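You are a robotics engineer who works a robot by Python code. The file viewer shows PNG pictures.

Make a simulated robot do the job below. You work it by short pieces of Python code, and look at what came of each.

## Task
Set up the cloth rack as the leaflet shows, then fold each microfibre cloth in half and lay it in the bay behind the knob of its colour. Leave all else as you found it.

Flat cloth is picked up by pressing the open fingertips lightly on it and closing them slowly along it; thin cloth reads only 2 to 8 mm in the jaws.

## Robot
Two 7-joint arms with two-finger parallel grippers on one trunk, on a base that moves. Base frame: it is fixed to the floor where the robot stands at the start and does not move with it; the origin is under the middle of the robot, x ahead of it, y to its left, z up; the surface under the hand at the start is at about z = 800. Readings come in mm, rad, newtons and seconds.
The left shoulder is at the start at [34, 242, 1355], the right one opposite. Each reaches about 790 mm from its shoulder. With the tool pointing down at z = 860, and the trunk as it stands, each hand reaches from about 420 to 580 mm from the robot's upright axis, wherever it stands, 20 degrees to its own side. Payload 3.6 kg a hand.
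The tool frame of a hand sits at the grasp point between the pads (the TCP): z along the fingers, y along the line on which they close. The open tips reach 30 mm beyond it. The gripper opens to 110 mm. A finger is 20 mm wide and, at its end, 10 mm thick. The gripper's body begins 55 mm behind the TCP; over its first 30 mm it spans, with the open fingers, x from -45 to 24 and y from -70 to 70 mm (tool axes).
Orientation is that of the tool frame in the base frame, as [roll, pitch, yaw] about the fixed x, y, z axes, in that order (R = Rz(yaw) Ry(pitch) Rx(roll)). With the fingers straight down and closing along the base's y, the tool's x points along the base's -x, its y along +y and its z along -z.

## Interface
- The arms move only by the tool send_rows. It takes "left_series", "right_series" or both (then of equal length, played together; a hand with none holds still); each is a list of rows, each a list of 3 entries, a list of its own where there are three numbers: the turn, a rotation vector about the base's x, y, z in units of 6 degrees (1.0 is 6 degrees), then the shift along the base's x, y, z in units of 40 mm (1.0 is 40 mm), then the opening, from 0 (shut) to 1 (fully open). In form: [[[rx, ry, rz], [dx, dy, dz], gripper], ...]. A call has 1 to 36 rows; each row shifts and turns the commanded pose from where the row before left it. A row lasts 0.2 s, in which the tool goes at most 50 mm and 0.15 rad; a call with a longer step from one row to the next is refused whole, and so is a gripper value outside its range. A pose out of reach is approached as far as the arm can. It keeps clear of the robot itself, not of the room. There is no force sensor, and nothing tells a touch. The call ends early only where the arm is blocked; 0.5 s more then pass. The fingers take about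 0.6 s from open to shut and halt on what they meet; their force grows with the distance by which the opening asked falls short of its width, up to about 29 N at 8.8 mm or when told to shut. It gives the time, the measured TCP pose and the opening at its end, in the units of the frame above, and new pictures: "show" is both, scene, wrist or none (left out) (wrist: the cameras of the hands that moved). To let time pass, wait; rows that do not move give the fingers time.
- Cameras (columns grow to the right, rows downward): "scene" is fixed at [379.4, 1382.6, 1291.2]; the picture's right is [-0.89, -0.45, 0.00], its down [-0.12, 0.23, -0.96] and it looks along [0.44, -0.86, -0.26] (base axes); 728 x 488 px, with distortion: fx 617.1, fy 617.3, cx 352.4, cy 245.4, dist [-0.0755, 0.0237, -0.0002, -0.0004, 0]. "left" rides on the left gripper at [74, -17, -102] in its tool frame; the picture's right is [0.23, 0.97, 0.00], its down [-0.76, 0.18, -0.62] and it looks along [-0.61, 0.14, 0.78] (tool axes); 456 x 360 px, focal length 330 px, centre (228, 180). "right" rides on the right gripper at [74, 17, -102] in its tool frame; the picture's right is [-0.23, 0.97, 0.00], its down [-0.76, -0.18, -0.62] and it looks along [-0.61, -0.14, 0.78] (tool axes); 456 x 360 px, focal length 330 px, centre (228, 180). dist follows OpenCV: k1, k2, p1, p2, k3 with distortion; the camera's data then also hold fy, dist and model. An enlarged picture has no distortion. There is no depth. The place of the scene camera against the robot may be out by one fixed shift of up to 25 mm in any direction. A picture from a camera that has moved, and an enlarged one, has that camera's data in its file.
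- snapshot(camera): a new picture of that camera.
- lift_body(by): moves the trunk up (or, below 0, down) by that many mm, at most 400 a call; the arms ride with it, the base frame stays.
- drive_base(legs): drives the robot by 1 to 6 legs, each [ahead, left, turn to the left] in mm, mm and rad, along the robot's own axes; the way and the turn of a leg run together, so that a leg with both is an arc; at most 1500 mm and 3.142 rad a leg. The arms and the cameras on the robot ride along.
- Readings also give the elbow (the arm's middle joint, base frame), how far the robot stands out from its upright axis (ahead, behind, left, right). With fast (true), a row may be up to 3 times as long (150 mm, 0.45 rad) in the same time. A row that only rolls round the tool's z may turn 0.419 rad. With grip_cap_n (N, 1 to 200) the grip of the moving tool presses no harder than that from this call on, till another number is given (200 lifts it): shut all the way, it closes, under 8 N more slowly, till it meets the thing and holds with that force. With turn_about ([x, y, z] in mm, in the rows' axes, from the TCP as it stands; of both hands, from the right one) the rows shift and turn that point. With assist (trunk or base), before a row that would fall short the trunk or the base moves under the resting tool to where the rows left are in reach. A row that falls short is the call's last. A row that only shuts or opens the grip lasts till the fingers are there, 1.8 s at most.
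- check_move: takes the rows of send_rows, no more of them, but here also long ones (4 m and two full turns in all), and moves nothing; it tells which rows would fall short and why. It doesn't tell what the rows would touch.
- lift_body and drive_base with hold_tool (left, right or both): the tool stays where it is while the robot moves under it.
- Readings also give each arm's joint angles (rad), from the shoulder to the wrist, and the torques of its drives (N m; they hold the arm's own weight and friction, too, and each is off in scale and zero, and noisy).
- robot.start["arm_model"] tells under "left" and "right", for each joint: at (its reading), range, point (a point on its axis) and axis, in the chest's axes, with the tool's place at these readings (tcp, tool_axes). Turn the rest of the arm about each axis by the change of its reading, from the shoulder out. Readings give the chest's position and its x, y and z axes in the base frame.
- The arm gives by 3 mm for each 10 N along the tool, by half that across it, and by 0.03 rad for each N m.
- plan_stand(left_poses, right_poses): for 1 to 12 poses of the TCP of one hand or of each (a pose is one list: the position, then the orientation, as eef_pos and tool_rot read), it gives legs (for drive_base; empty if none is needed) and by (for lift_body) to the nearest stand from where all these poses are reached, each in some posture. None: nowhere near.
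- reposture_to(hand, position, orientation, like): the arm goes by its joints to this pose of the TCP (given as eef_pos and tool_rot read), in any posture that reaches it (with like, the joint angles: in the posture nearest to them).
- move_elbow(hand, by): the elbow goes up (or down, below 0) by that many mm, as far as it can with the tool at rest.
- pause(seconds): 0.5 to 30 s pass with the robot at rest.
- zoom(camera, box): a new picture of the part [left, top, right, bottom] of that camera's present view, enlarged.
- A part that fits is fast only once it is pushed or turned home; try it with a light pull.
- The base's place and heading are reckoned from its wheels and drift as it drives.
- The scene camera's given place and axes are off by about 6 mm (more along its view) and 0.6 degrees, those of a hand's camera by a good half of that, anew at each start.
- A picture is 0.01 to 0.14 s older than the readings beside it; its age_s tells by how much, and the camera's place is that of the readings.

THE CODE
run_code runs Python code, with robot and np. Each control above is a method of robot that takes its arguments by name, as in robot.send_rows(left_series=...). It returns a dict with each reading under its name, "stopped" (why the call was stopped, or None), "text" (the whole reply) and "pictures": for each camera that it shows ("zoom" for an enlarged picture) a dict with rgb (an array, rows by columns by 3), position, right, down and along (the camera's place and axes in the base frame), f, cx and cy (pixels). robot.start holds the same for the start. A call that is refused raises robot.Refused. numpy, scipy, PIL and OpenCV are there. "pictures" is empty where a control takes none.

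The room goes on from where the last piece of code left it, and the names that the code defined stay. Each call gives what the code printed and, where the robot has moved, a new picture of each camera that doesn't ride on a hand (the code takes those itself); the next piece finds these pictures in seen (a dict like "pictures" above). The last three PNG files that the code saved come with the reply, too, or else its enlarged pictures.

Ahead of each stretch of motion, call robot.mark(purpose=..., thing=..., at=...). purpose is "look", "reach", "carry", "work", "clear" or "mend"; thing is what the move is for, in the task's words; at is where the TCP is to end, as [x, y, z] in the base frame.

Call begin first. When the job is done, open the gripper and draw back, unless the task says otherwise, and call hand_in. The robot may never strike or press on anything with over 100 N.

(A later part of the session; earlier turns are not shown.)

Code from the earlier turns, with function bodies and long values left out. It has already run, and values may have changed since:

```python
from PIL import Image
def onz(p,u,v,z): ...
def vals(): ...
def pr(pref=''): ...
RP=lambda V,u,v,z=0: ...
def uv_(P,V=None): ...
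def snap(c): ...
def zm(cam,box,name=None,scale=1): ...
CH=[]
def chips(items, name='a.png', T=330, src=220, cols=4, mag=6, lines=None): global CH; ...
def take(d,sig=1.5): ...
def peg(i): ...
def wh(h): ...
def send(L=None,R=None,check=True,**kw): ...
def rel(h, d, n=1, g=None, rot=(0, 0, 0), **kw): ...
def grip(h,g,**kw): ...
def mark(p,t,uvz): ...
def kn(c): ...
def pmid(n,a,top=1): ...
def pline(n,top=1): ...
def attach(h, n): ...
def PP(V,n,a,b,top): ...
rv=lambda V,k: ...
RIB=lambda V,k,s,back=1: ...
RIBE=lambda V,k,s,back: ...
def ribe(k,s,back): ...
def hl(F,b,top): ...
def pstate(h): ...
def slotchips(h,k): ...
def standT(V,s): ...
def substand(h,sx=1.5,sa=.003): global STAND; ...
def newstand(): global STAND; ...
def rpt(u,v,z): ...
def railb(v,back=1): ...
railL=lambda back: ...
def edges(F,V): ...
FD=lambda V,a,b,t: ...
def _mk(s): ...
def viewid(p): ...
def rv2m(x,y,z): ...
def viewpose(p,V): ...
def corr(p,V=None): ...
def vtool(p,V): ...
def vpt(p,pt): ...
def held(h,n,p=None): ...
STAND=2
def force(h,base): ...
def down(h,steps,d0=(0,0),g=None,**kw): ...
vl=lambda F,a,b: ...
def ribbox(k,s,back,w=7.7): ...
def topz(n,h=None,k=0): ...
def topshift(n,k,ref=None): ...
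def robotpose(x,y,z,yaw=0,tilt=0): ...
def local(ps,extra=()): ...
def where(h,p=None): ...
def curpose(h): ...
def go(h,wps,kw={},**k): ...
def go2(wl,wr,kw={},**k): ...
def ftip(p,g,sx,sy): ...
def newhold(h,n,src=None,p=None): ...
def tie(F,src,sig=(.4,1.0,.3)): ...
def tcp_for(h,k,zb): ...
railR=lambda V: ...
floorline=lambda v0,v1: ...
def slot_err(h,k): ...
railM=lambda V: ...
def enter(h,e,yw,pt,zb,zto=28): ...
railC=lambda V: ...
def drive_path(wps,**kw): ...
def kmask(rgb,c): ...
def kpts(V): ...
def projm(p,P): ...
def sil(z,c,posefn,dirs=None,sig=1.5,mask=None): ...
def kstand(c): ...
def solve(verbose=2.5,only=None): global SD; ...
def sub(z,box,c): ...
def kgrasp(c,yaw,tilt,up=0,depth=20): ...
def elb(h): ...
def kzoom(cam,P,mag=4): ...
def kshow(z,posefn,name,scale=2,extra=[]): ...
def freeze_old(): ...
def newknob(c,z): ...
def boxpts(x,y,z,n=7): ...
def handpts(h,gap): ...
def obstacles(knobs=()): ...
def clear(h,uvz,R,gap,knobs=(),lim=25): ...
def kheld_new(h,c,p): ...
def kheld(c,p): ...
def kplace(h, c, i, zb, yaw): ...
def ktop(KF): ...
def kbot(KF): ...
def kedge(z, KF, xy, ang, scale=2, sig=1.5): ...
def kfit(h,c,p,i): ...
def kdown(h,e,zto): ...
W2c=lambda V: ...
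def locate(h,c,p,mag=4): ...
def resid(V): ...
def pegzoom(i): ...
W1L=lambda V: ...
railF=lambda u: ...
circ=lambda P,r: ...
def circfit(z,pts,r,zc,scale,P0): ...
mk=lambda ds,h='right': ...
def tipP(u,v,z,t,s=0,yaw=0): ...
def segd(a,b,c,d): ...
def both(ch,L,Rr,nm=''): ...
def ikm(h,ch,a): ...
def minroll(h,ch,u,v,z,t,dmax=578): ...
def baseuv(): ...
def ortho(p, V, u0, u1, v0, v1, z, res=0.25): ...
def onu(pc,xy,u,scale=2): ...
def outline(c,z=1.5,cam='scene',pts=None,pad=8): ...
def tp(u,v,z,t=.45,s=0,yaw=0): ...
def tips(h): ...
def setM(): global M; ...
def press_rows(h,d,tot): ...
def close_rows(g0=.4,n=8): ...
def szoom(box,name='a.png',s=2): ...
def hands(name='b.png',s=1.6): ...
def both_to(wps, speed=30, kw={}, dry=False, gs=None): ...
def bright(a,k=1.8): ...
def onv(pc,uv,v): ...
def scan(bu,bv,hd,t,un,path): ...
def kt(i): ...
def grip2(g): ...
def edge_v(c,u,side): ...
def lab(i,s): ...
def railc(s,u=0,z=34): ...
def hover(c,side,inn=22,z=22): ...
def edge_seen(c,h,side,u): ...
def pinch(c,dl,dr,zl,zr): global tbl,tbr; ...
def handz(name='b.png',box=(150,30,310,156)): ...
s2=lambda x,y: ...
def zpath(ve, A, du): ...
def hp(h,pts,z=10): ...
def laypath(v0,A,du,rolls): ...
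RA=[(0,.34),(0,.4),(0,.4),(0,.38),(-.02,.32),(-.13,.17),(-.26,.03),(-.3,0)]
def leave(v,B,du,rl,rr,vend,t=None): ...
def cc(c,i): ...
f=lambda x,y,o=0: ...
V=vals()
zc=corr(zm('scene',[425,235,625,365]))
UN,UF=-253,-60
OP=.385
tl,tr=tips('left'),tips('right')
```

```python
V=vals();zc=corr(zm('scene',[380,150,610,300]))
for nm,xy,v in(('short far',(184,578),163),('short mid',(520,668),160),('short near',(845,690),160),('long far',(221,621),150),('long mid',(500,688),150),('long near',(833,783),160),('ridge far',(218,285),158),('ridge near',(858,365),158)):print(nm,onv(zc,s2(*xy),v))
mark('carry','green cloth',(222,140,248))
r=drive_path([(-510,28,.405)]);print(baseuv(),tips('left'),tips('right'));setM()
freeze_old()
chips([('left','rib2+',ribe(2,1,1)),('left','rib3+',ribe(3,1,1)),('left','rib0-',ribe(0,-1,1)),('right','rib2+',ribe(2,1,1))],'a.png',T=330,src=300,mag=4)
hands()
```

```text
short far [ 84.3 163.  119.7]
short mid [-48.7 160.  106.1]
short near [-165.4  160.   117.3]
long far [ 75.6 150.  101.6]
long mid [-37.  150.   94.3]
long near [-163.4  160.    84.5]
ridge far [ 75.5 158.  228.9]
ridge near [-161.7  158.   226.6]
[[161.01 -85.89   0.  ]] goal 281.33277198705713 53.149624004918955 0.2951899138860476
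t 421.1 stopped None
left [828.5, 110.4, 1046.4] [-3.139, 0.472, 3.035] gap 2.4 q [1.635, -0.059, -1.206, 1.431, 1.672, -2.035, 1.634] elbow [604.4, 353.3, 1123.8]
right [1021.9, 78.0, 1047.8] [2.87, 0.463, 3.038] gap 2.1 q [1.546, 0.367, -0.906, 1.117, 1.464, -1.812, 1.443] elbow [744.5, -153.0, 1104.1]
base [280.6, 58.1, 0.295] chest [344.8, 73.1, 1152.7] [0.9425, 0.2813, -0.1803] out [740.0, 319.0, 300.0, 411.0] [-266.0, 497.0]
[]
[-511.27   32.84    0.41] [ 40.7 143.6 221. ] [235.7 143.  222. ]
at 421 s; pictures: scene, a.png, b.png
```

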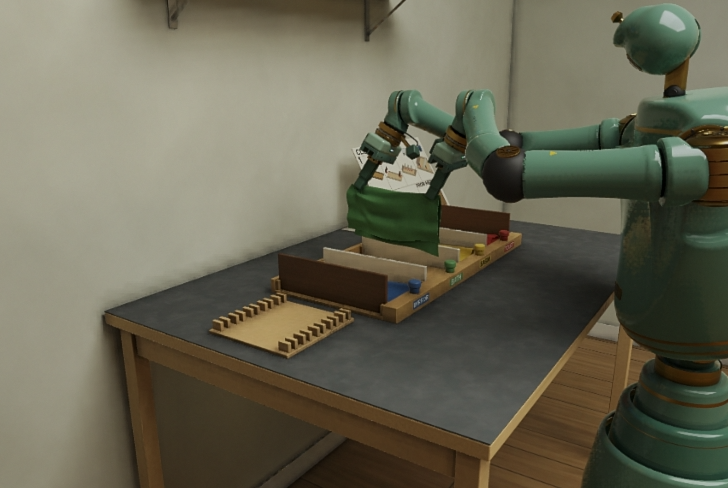

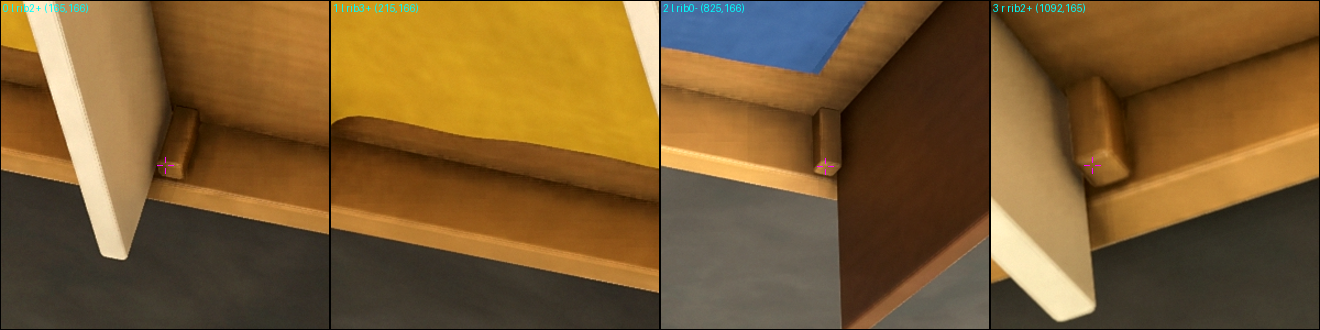

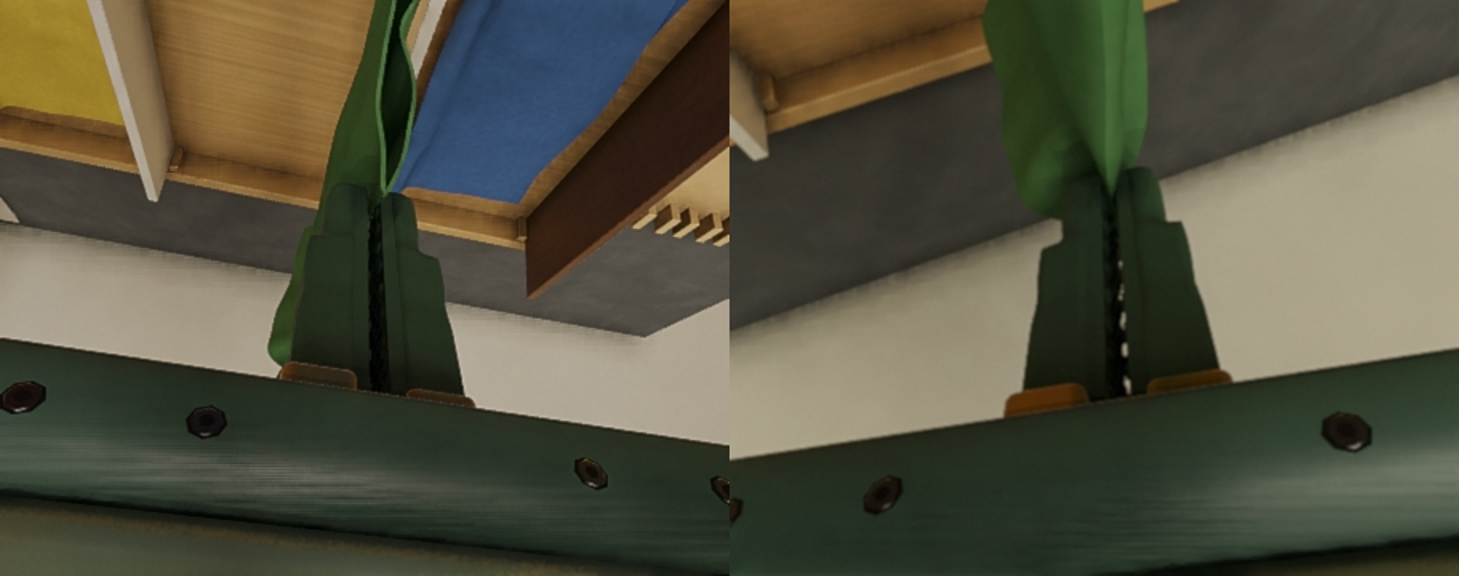

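```python
take({0:(172,165),2:(827,163),3:(1099,156)},sig=3)
solve(9,only=local([CH[0]['z'],CH[3]['z']]));pr('s%d_'%STAND);print(baseuv());setM()
TILT=.52;DU=81-UN
lp=laypath(150,1,DU,RA);both_to(lp,dry=True)
mark('carry','green cloth',(260,45,55))
both_to(lp)
szoom([330,180,510,300],'a.png');hands()
```

```text
rms 0.487
s17_x=2.4±1.2; s17_y=-3.1±5.2; s17_a=-0.01996±0.0061
[-510.42   30.45    0.41]
18 every row is in reach
t=425.3 rows 18   chest z 1152.6
left uvz 65.9 53.7 54.5  yaw 0.0005 tilt 0.5230 side -0.3043 gap 2.4 q [ 1.24 -0.22 -1.29  1.06  1.14 -1.24  1.08]
right uvz 259.9 44.7 55.6  yaw 0.0038 tilt 0.5161 side 0.0029 gap 2.3 q [ 1.27  0.41 -0.99  0.99  1.05 -1.5   1.31]
[80.2 44.7 29.7] [274.7  44.8  29.5]
at 425 s; pictures: scene, a.png, b.png
```

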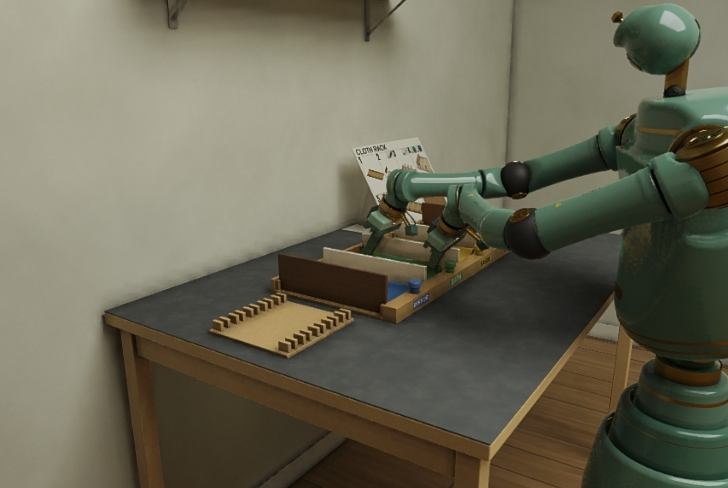

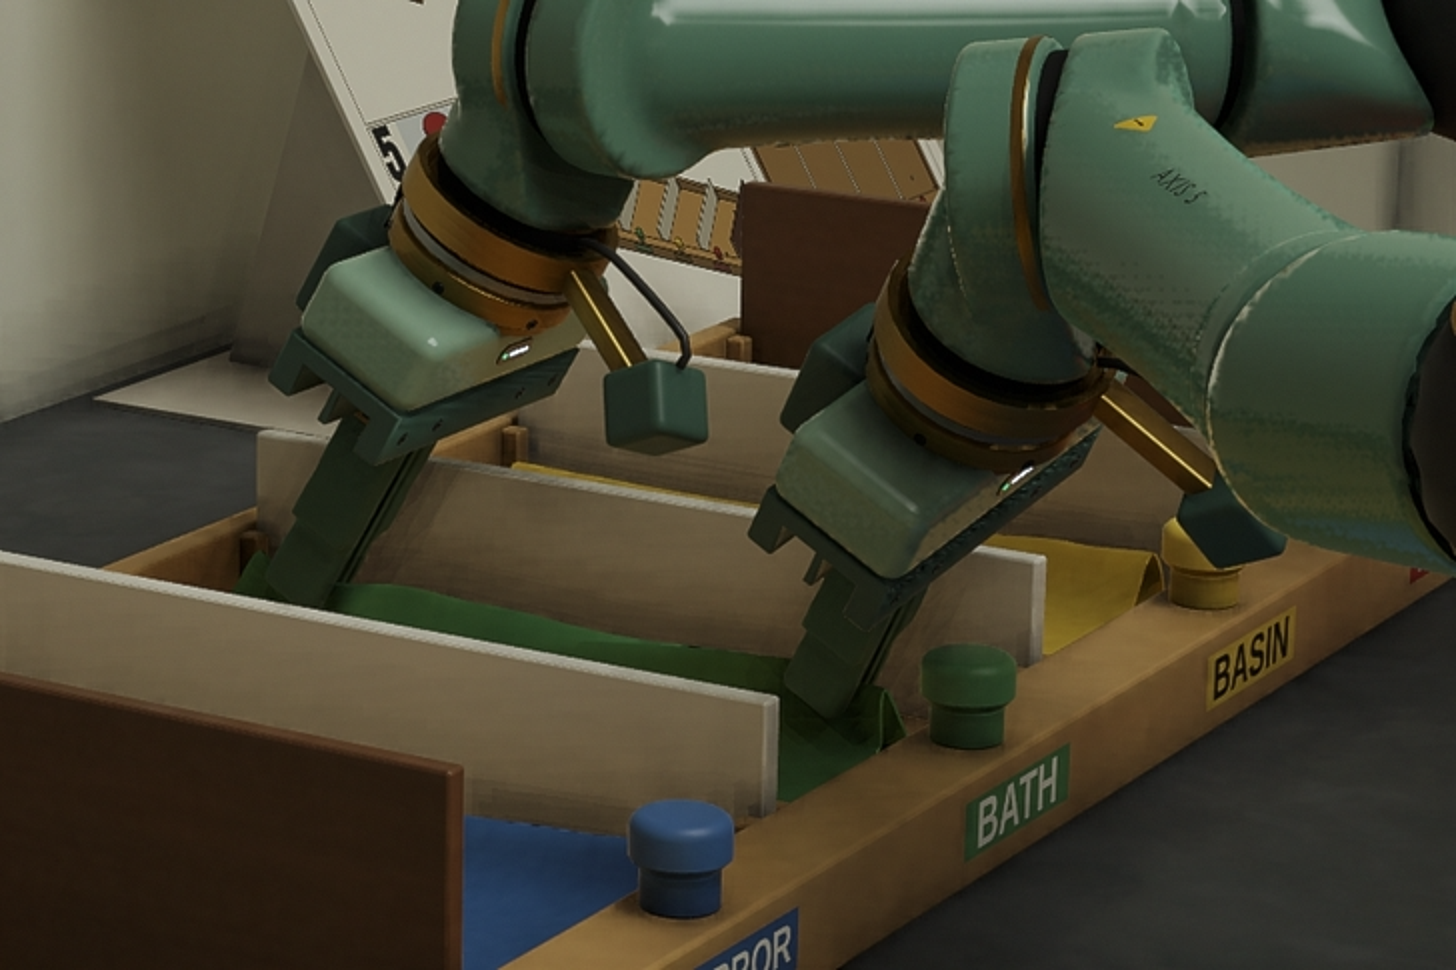

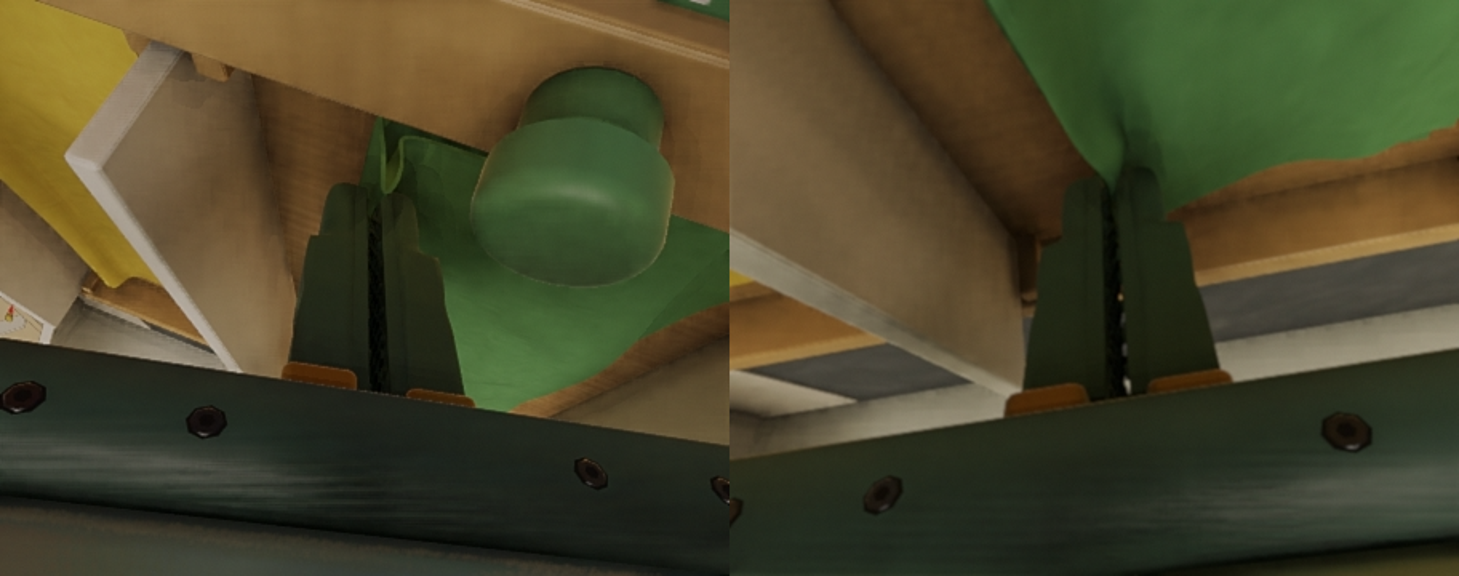

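```python
mark('clear','green cloth',(100,100,215))
leave(45,-1,DU,-.3,-.04,100)
V=vals();hands('b.png')
z=kzoom('left',RP(V,150,86,10),2);Image.fromarray(bright(z['rgb'],1.5)).resize((912,720),Image.BICUBIC).save('c.png')
Image.fromarray(bright(ortho(snap('left'),V,30,335,-180,350,12,res=.4),1.6)).save('a.png')
```

```text
t=425.9 rows 1   chest z 1152.6
left uvz 66.1 53.3 54.6  yaw 0.0005 tilt 0.5223 side -0.3046 gap 10.8 q [ 1.24 -0.23 -1.29  1.06  1.14 -1.24  1.08]
right uvz 258.5 45.6 55.0  yaw -0.0042 tilt 0.5181 side 0.0019 gap 10.9 q [ 1.26  0.41 -0.99  0.98  1.05 -1.5   1.32]
t=429.4 rows 12   chest z 1154.2
left uvz -96.2 100.9 217.7  yaw 0.0009 tilt 0.4163 side 0.0006 gap 42.3 q [ 1.66  0.   -1.37  1.9   1.88 -2.16  2.15]
right uvz 97.0 98.8 215.8  yaw 0.0064 tilt 0.4490 side -0.0015 gap 42.0 q [ 1.48  0.5  -1.08  1.71  1.81 -2.4   2.26]
at 429 s; pictures: scene, b.png, c.png, a.png
```

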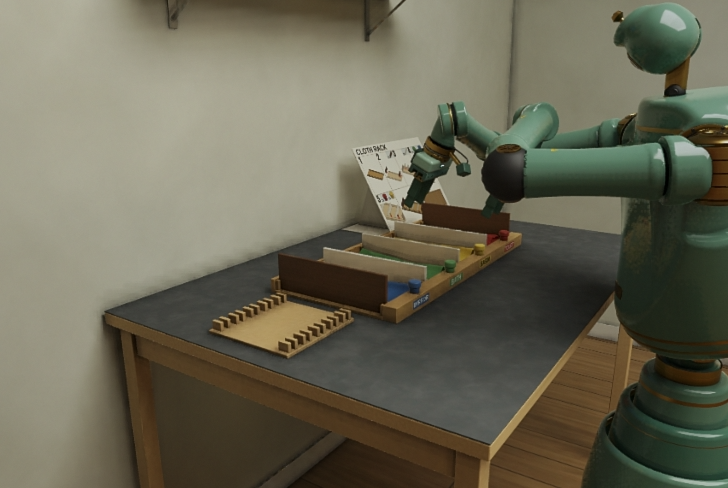

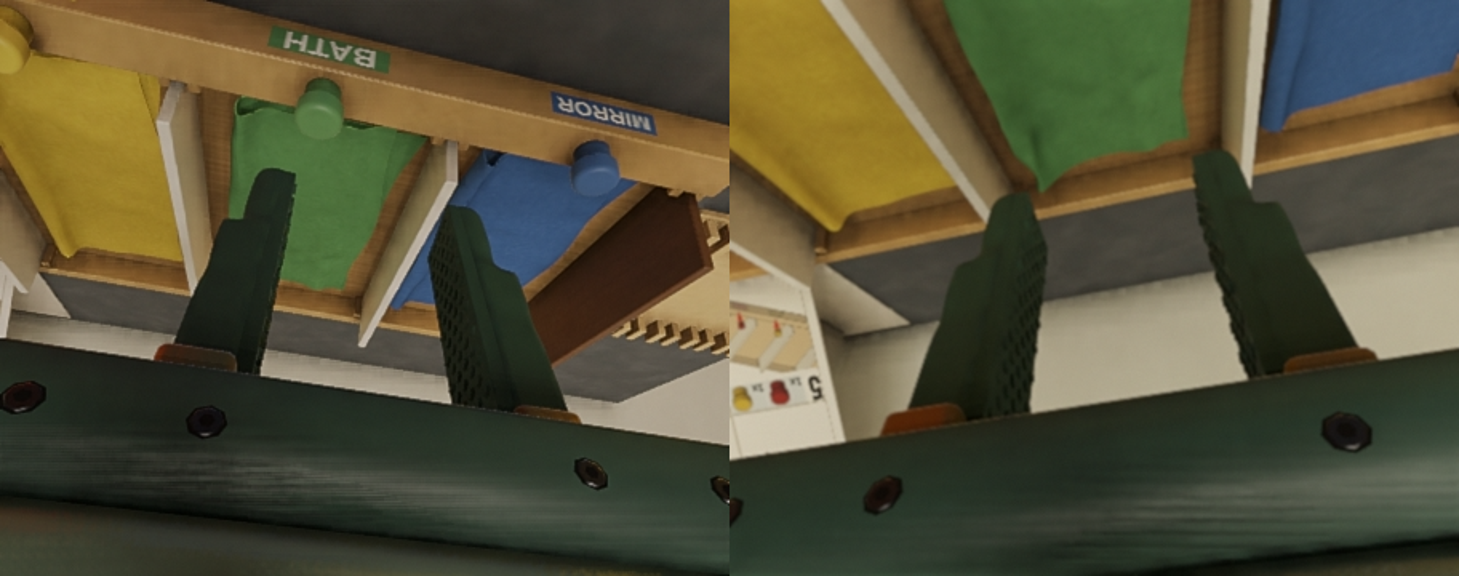

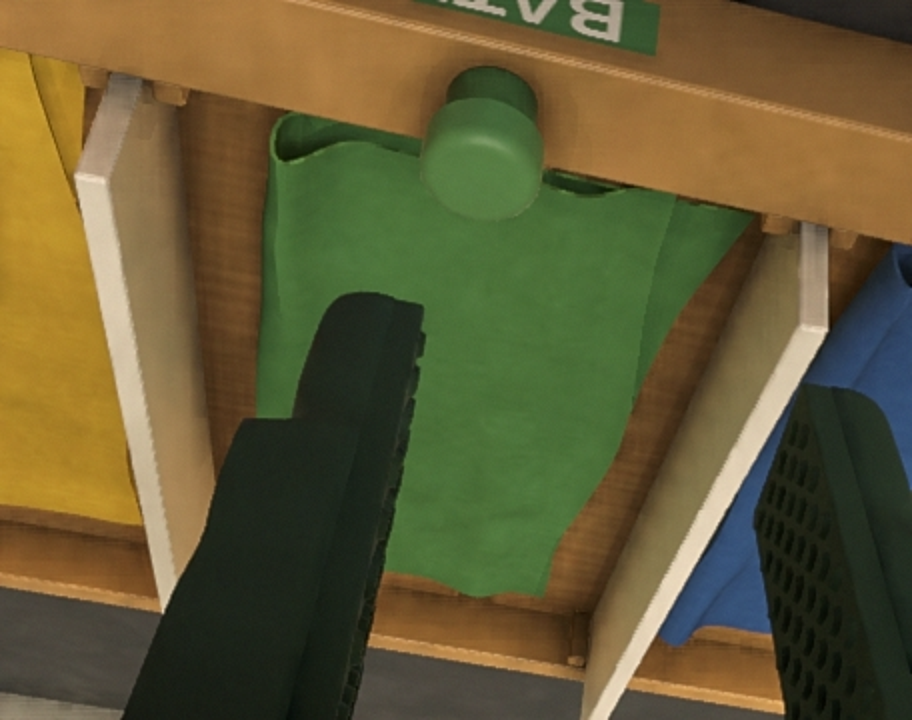

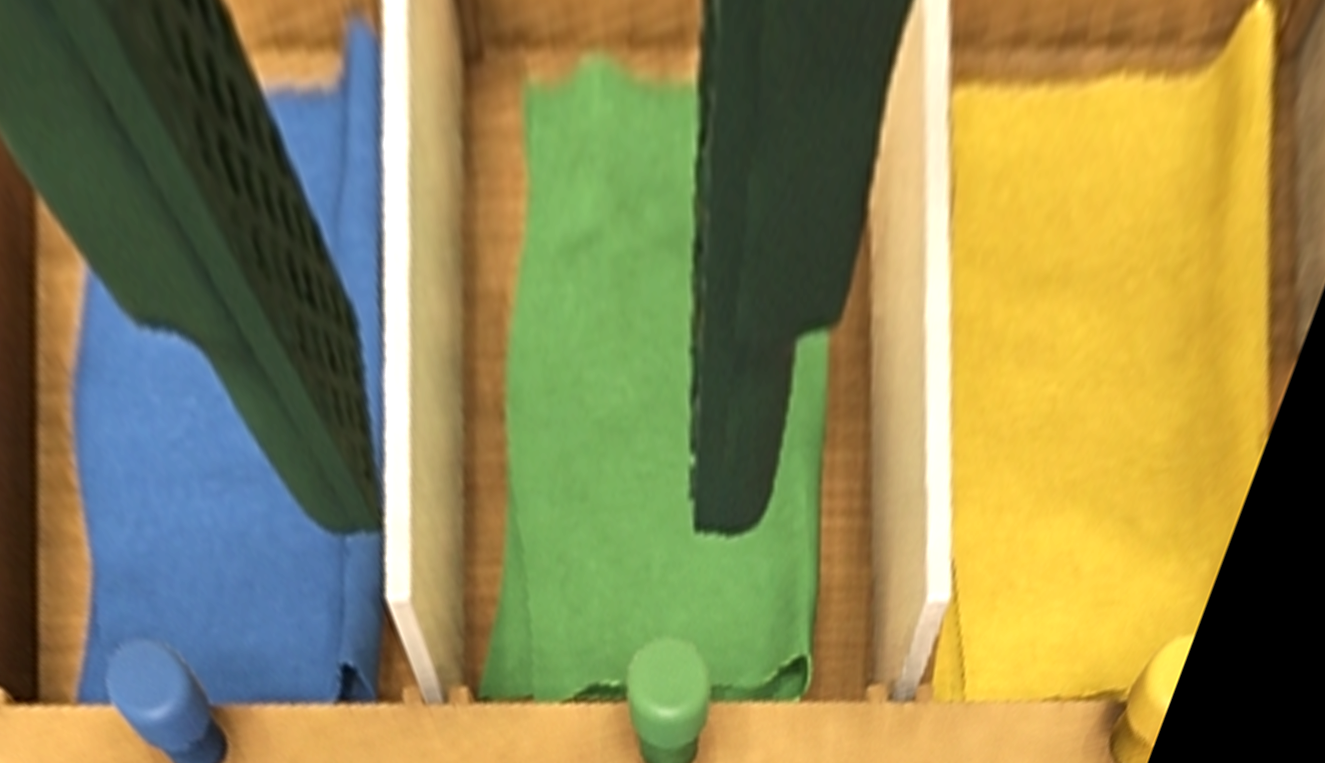

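```python
V=vals()
z2=kzoom('right',RP(V,280,90,12),2.6);Image.fromarray(bright(z2['rgb'],1.6)).resize((1140,900),Image.BICUBIC).save('a.png')
z3=kzoom('left',RP(V,290,120,12),6);z4=kzoom('left',RP(V,60,120,12),5)
Image.fromarray(bright(np.hstack([z3['rgb'],z4['rgb']]),1.6)).resize((1460,576),Image.BICUBIC).save('b.png')
szoom([200,190,540,365],'c.png')
```

```text
at 429 s; pictures: a.png, b.png, c.png
```

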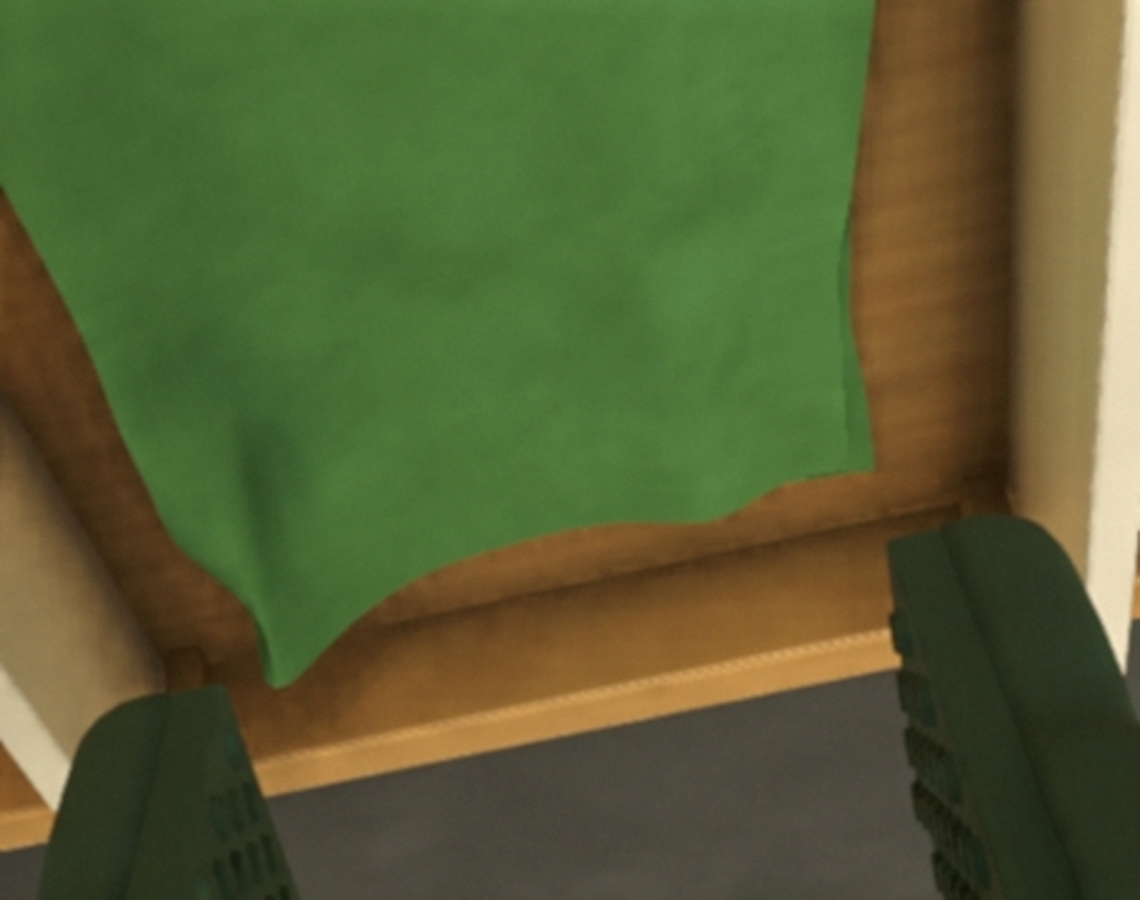

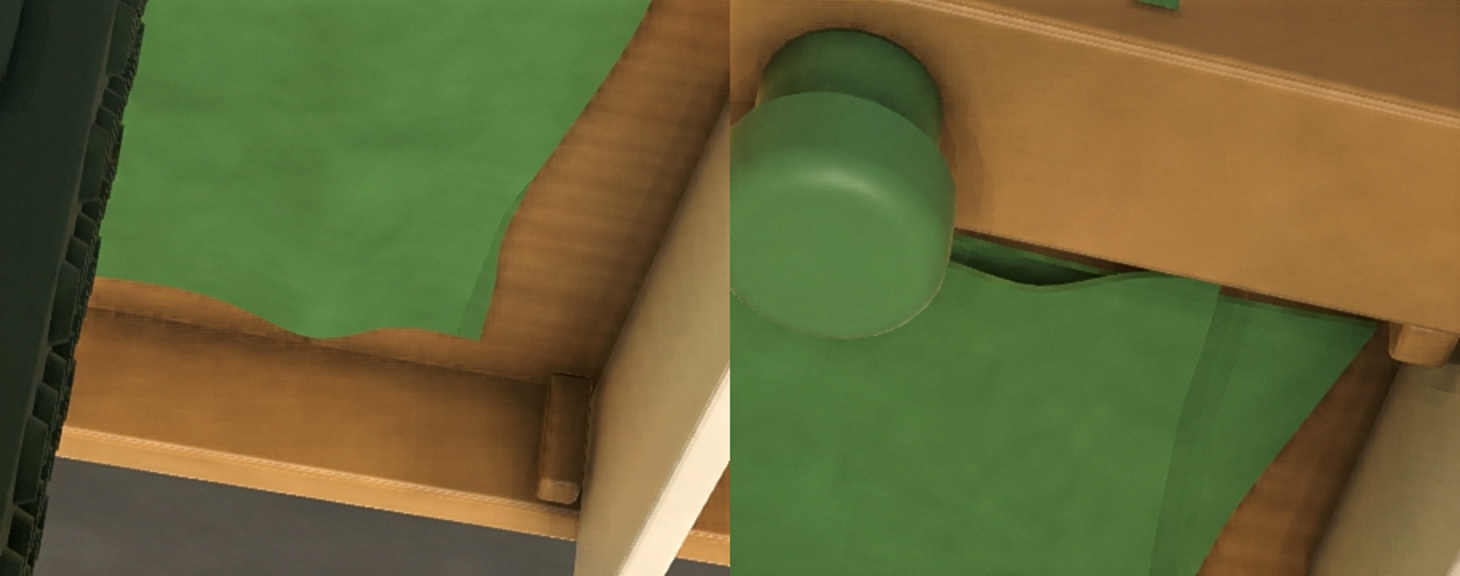

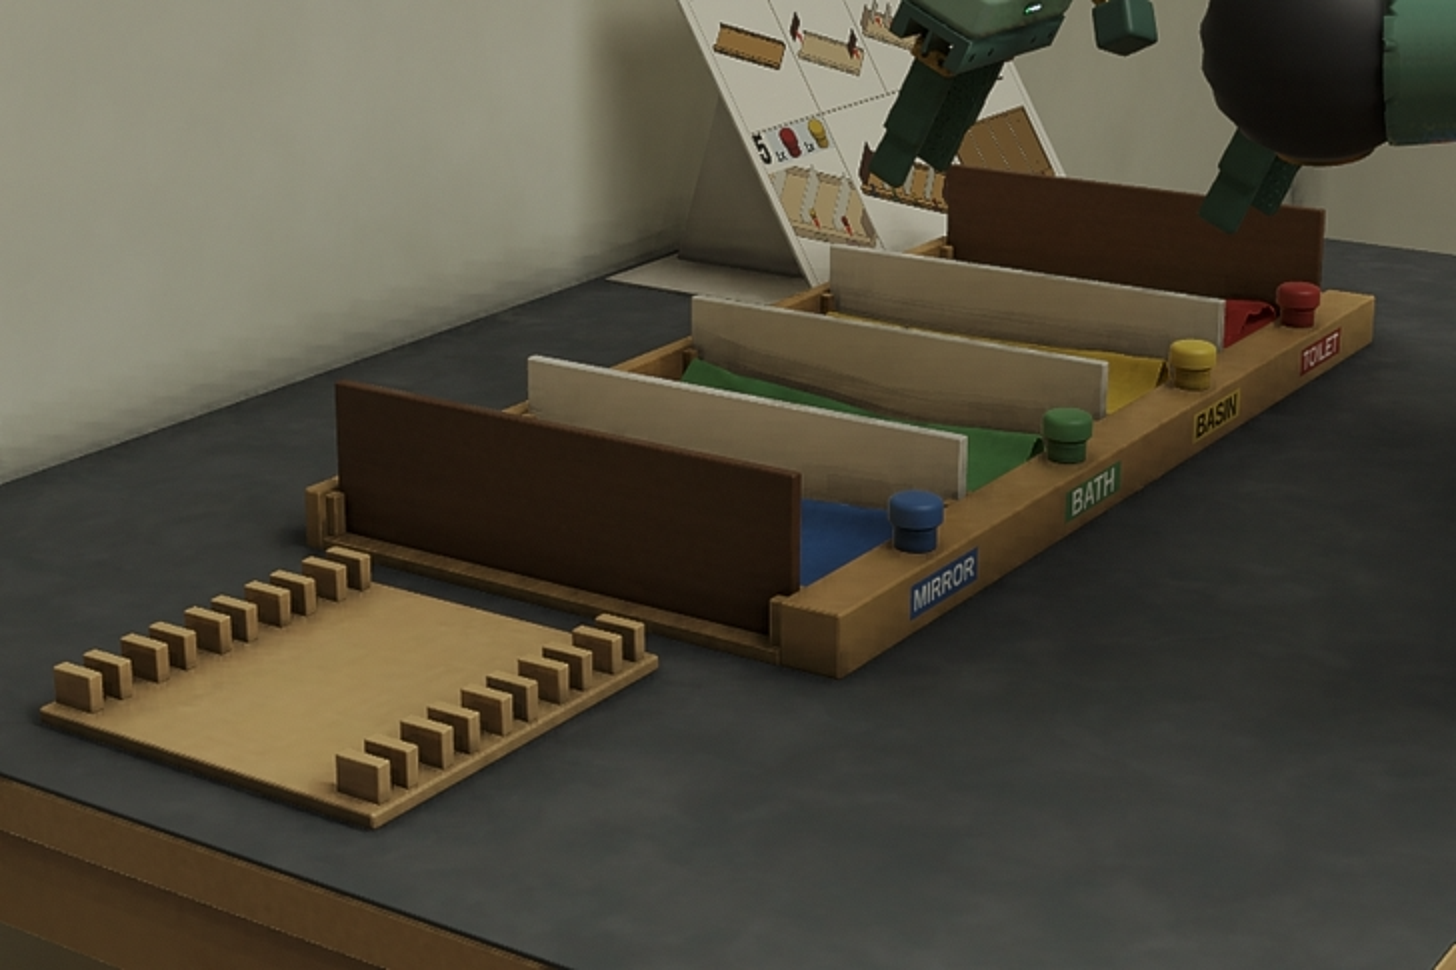

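```python
mark('clear','cloth rack',(-130,45,250))
go2([(*tp(-100,100,220,.42),1.0)],[(*tp(95,80,220,.45),1.0)],speed=12)
r=drive_path([(-720,-20,.4)]);print(baseuv(),tips('left'),tips('right'))
V=vals();pl=snap('left');hands('b.png')
Image.fromarray(bright(ortho(pl,V,-10,345,-370,370,12,res=.52),1.5)).save('a.png')
szoom([260,130,540,330],'c.png')
```

```text
t=431.1 rows 6   chest z 1154.1
left uvz -113.9 98.2 246.4  yaw -0.0026 tilt 0.4246 side 0.0043 gap 110.0 q [ 1.77  0.   -1.36  1.94  1.99 -2.16  2.22]
right uvz 82.3 80.7 247.9  yaw -0.0024 tilt 0.4558 side 0.0055 gap 110.1 q [ 1.58  0.57 -1.13  1.81  1.97 -2.45  2.37]
[[-212.49   35.71   -0.01]] goal 66.73480297856419 31.078015235231845 0.2894652237523077
t 433.2 stopped None
left [470.1, 55.6, 1045.4] [3.136, 0.423, 3.027] gap 110.0 q [1.766, 0.003, -1.36, 1.941, 1.986, -2.162, 2.222] elbow [386.4, 344.6, 1162.8]
right [662.2, 14.5, 1045.3] [3.139, 0.457, 3.029] gap 110.1 q [1.583, 0.574, -1.134, 1.808, 1.967, -2.447, 2.367] elbow [524.5, -243.2, 1115.3]
base [67.7, 26.5, 0.285] chest [132.7, 48.1, 1155.3] [0.9434, 0.2788, -0.1797] out [609.0, 306.0, 300.0, 461.0] [-267.0, 496.0]
[]
[-718.54  -24.44    0.4 ] [-308.    48.8  218.1] [-114.1   29.8  220.1]
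at 433 s; pictures: scene, b.png, a.png, c.png
```

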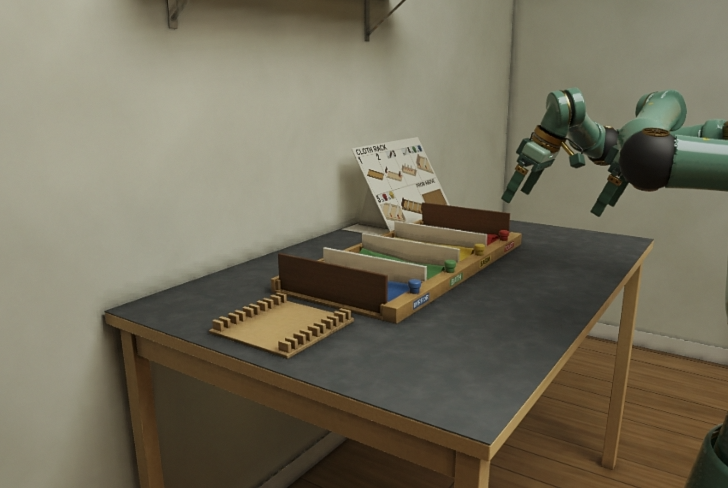

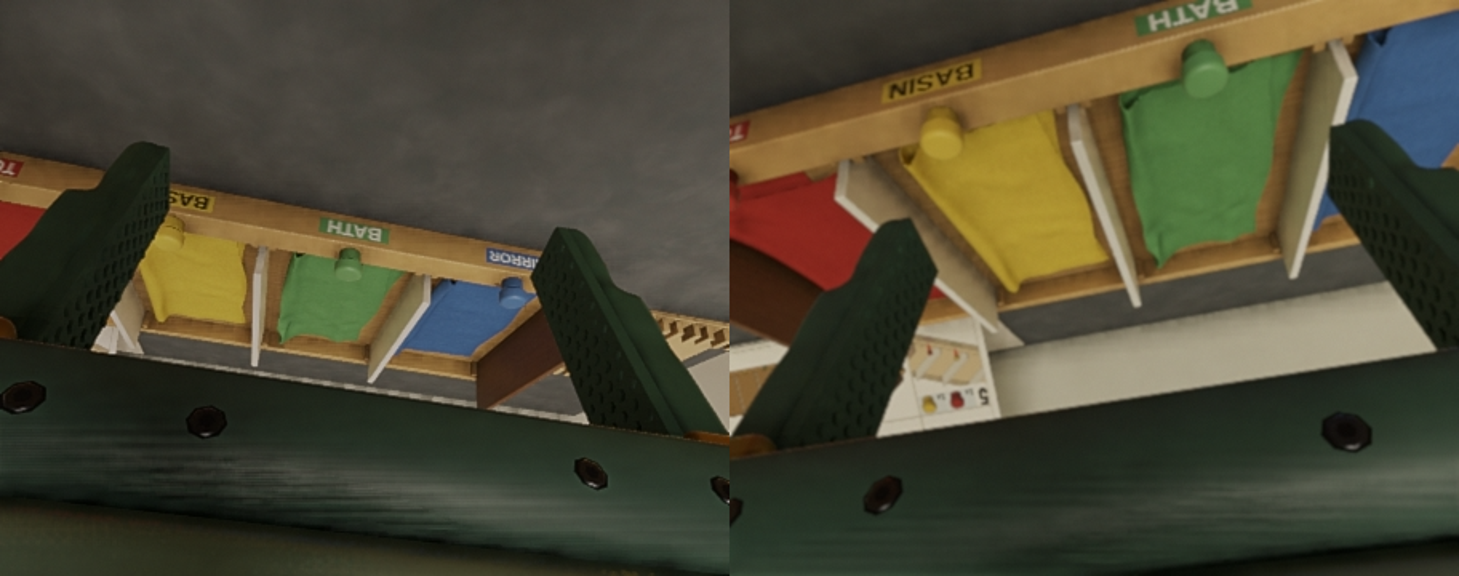

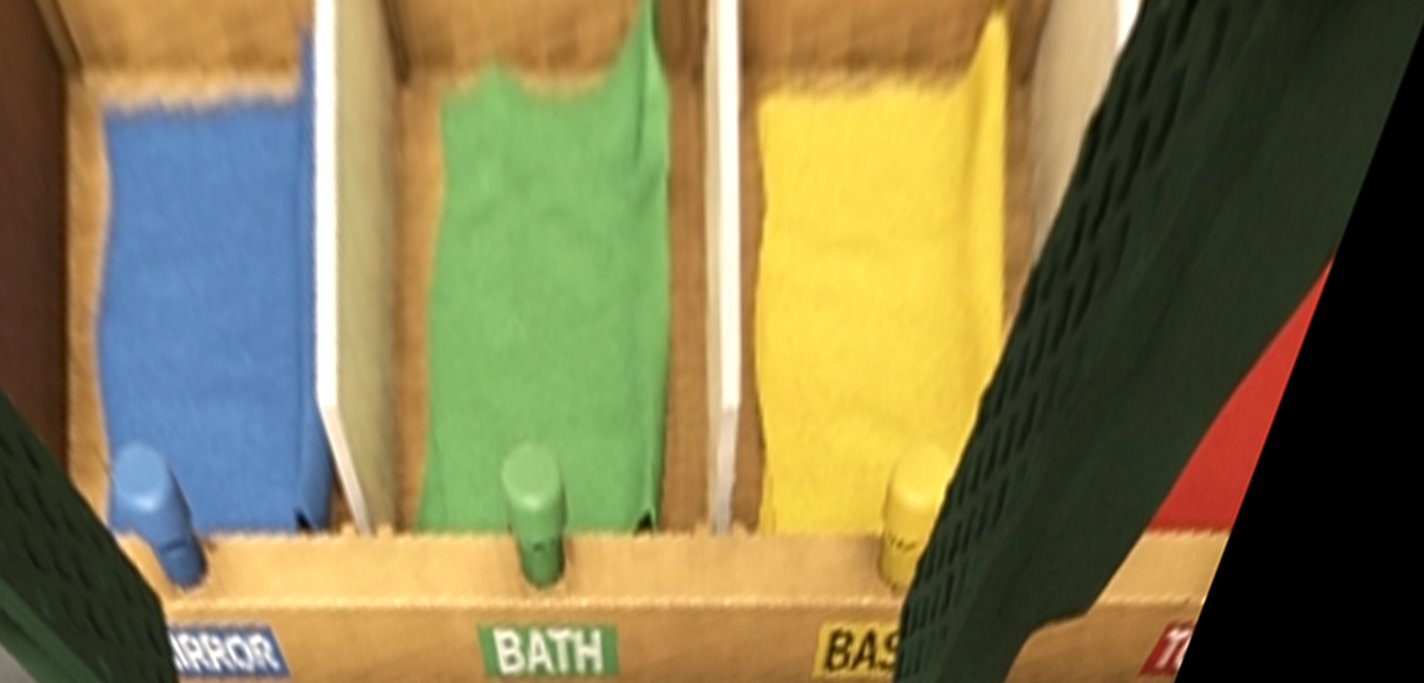

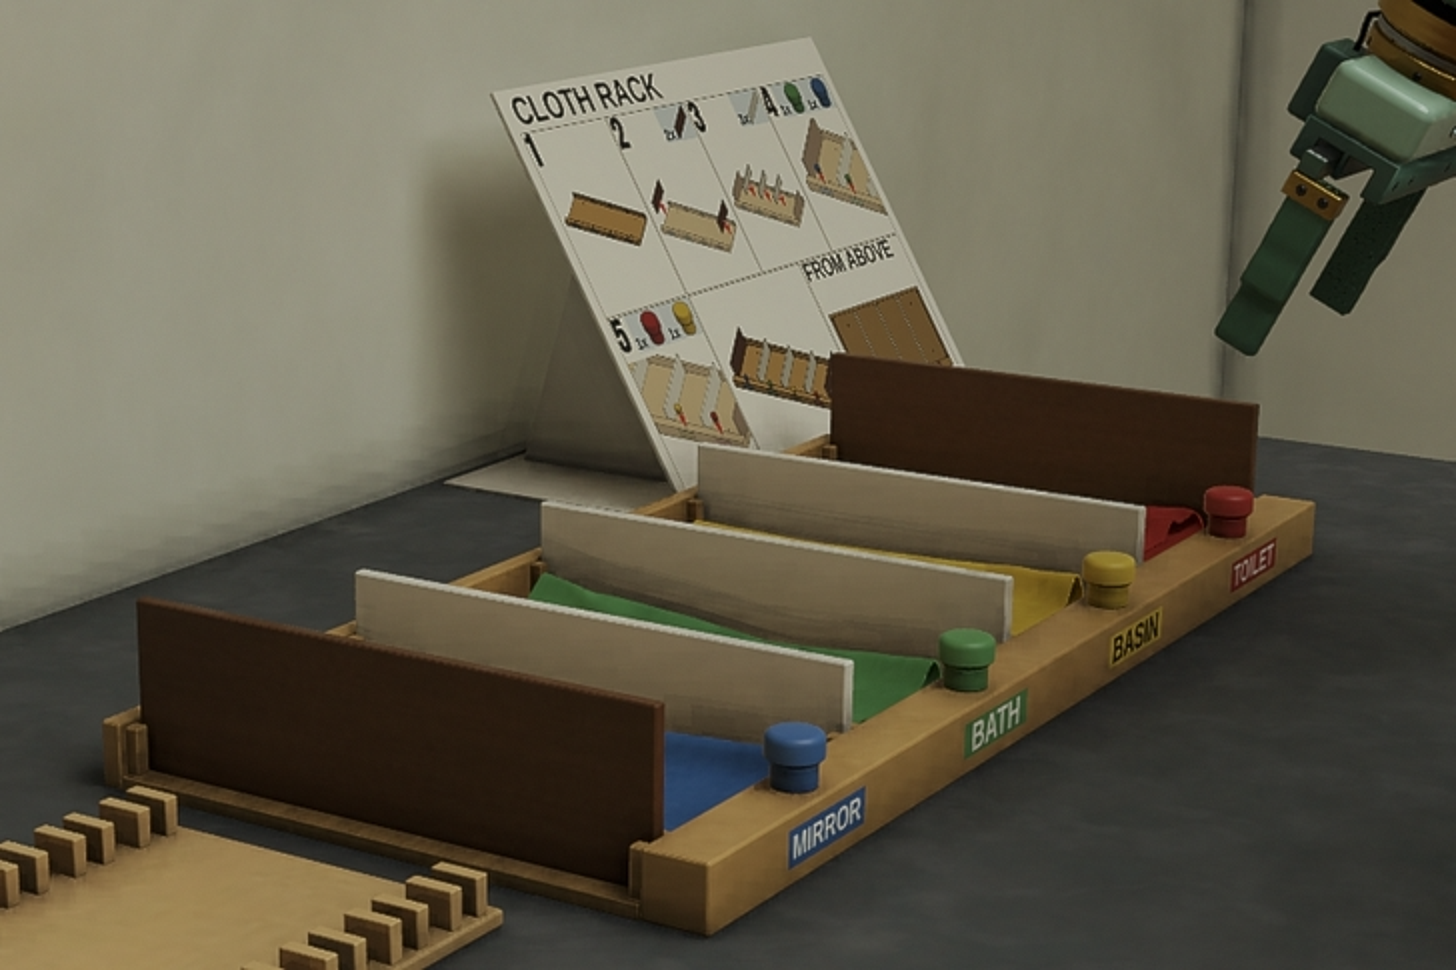

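Request:
hand_in()

```text
Handed in.
```

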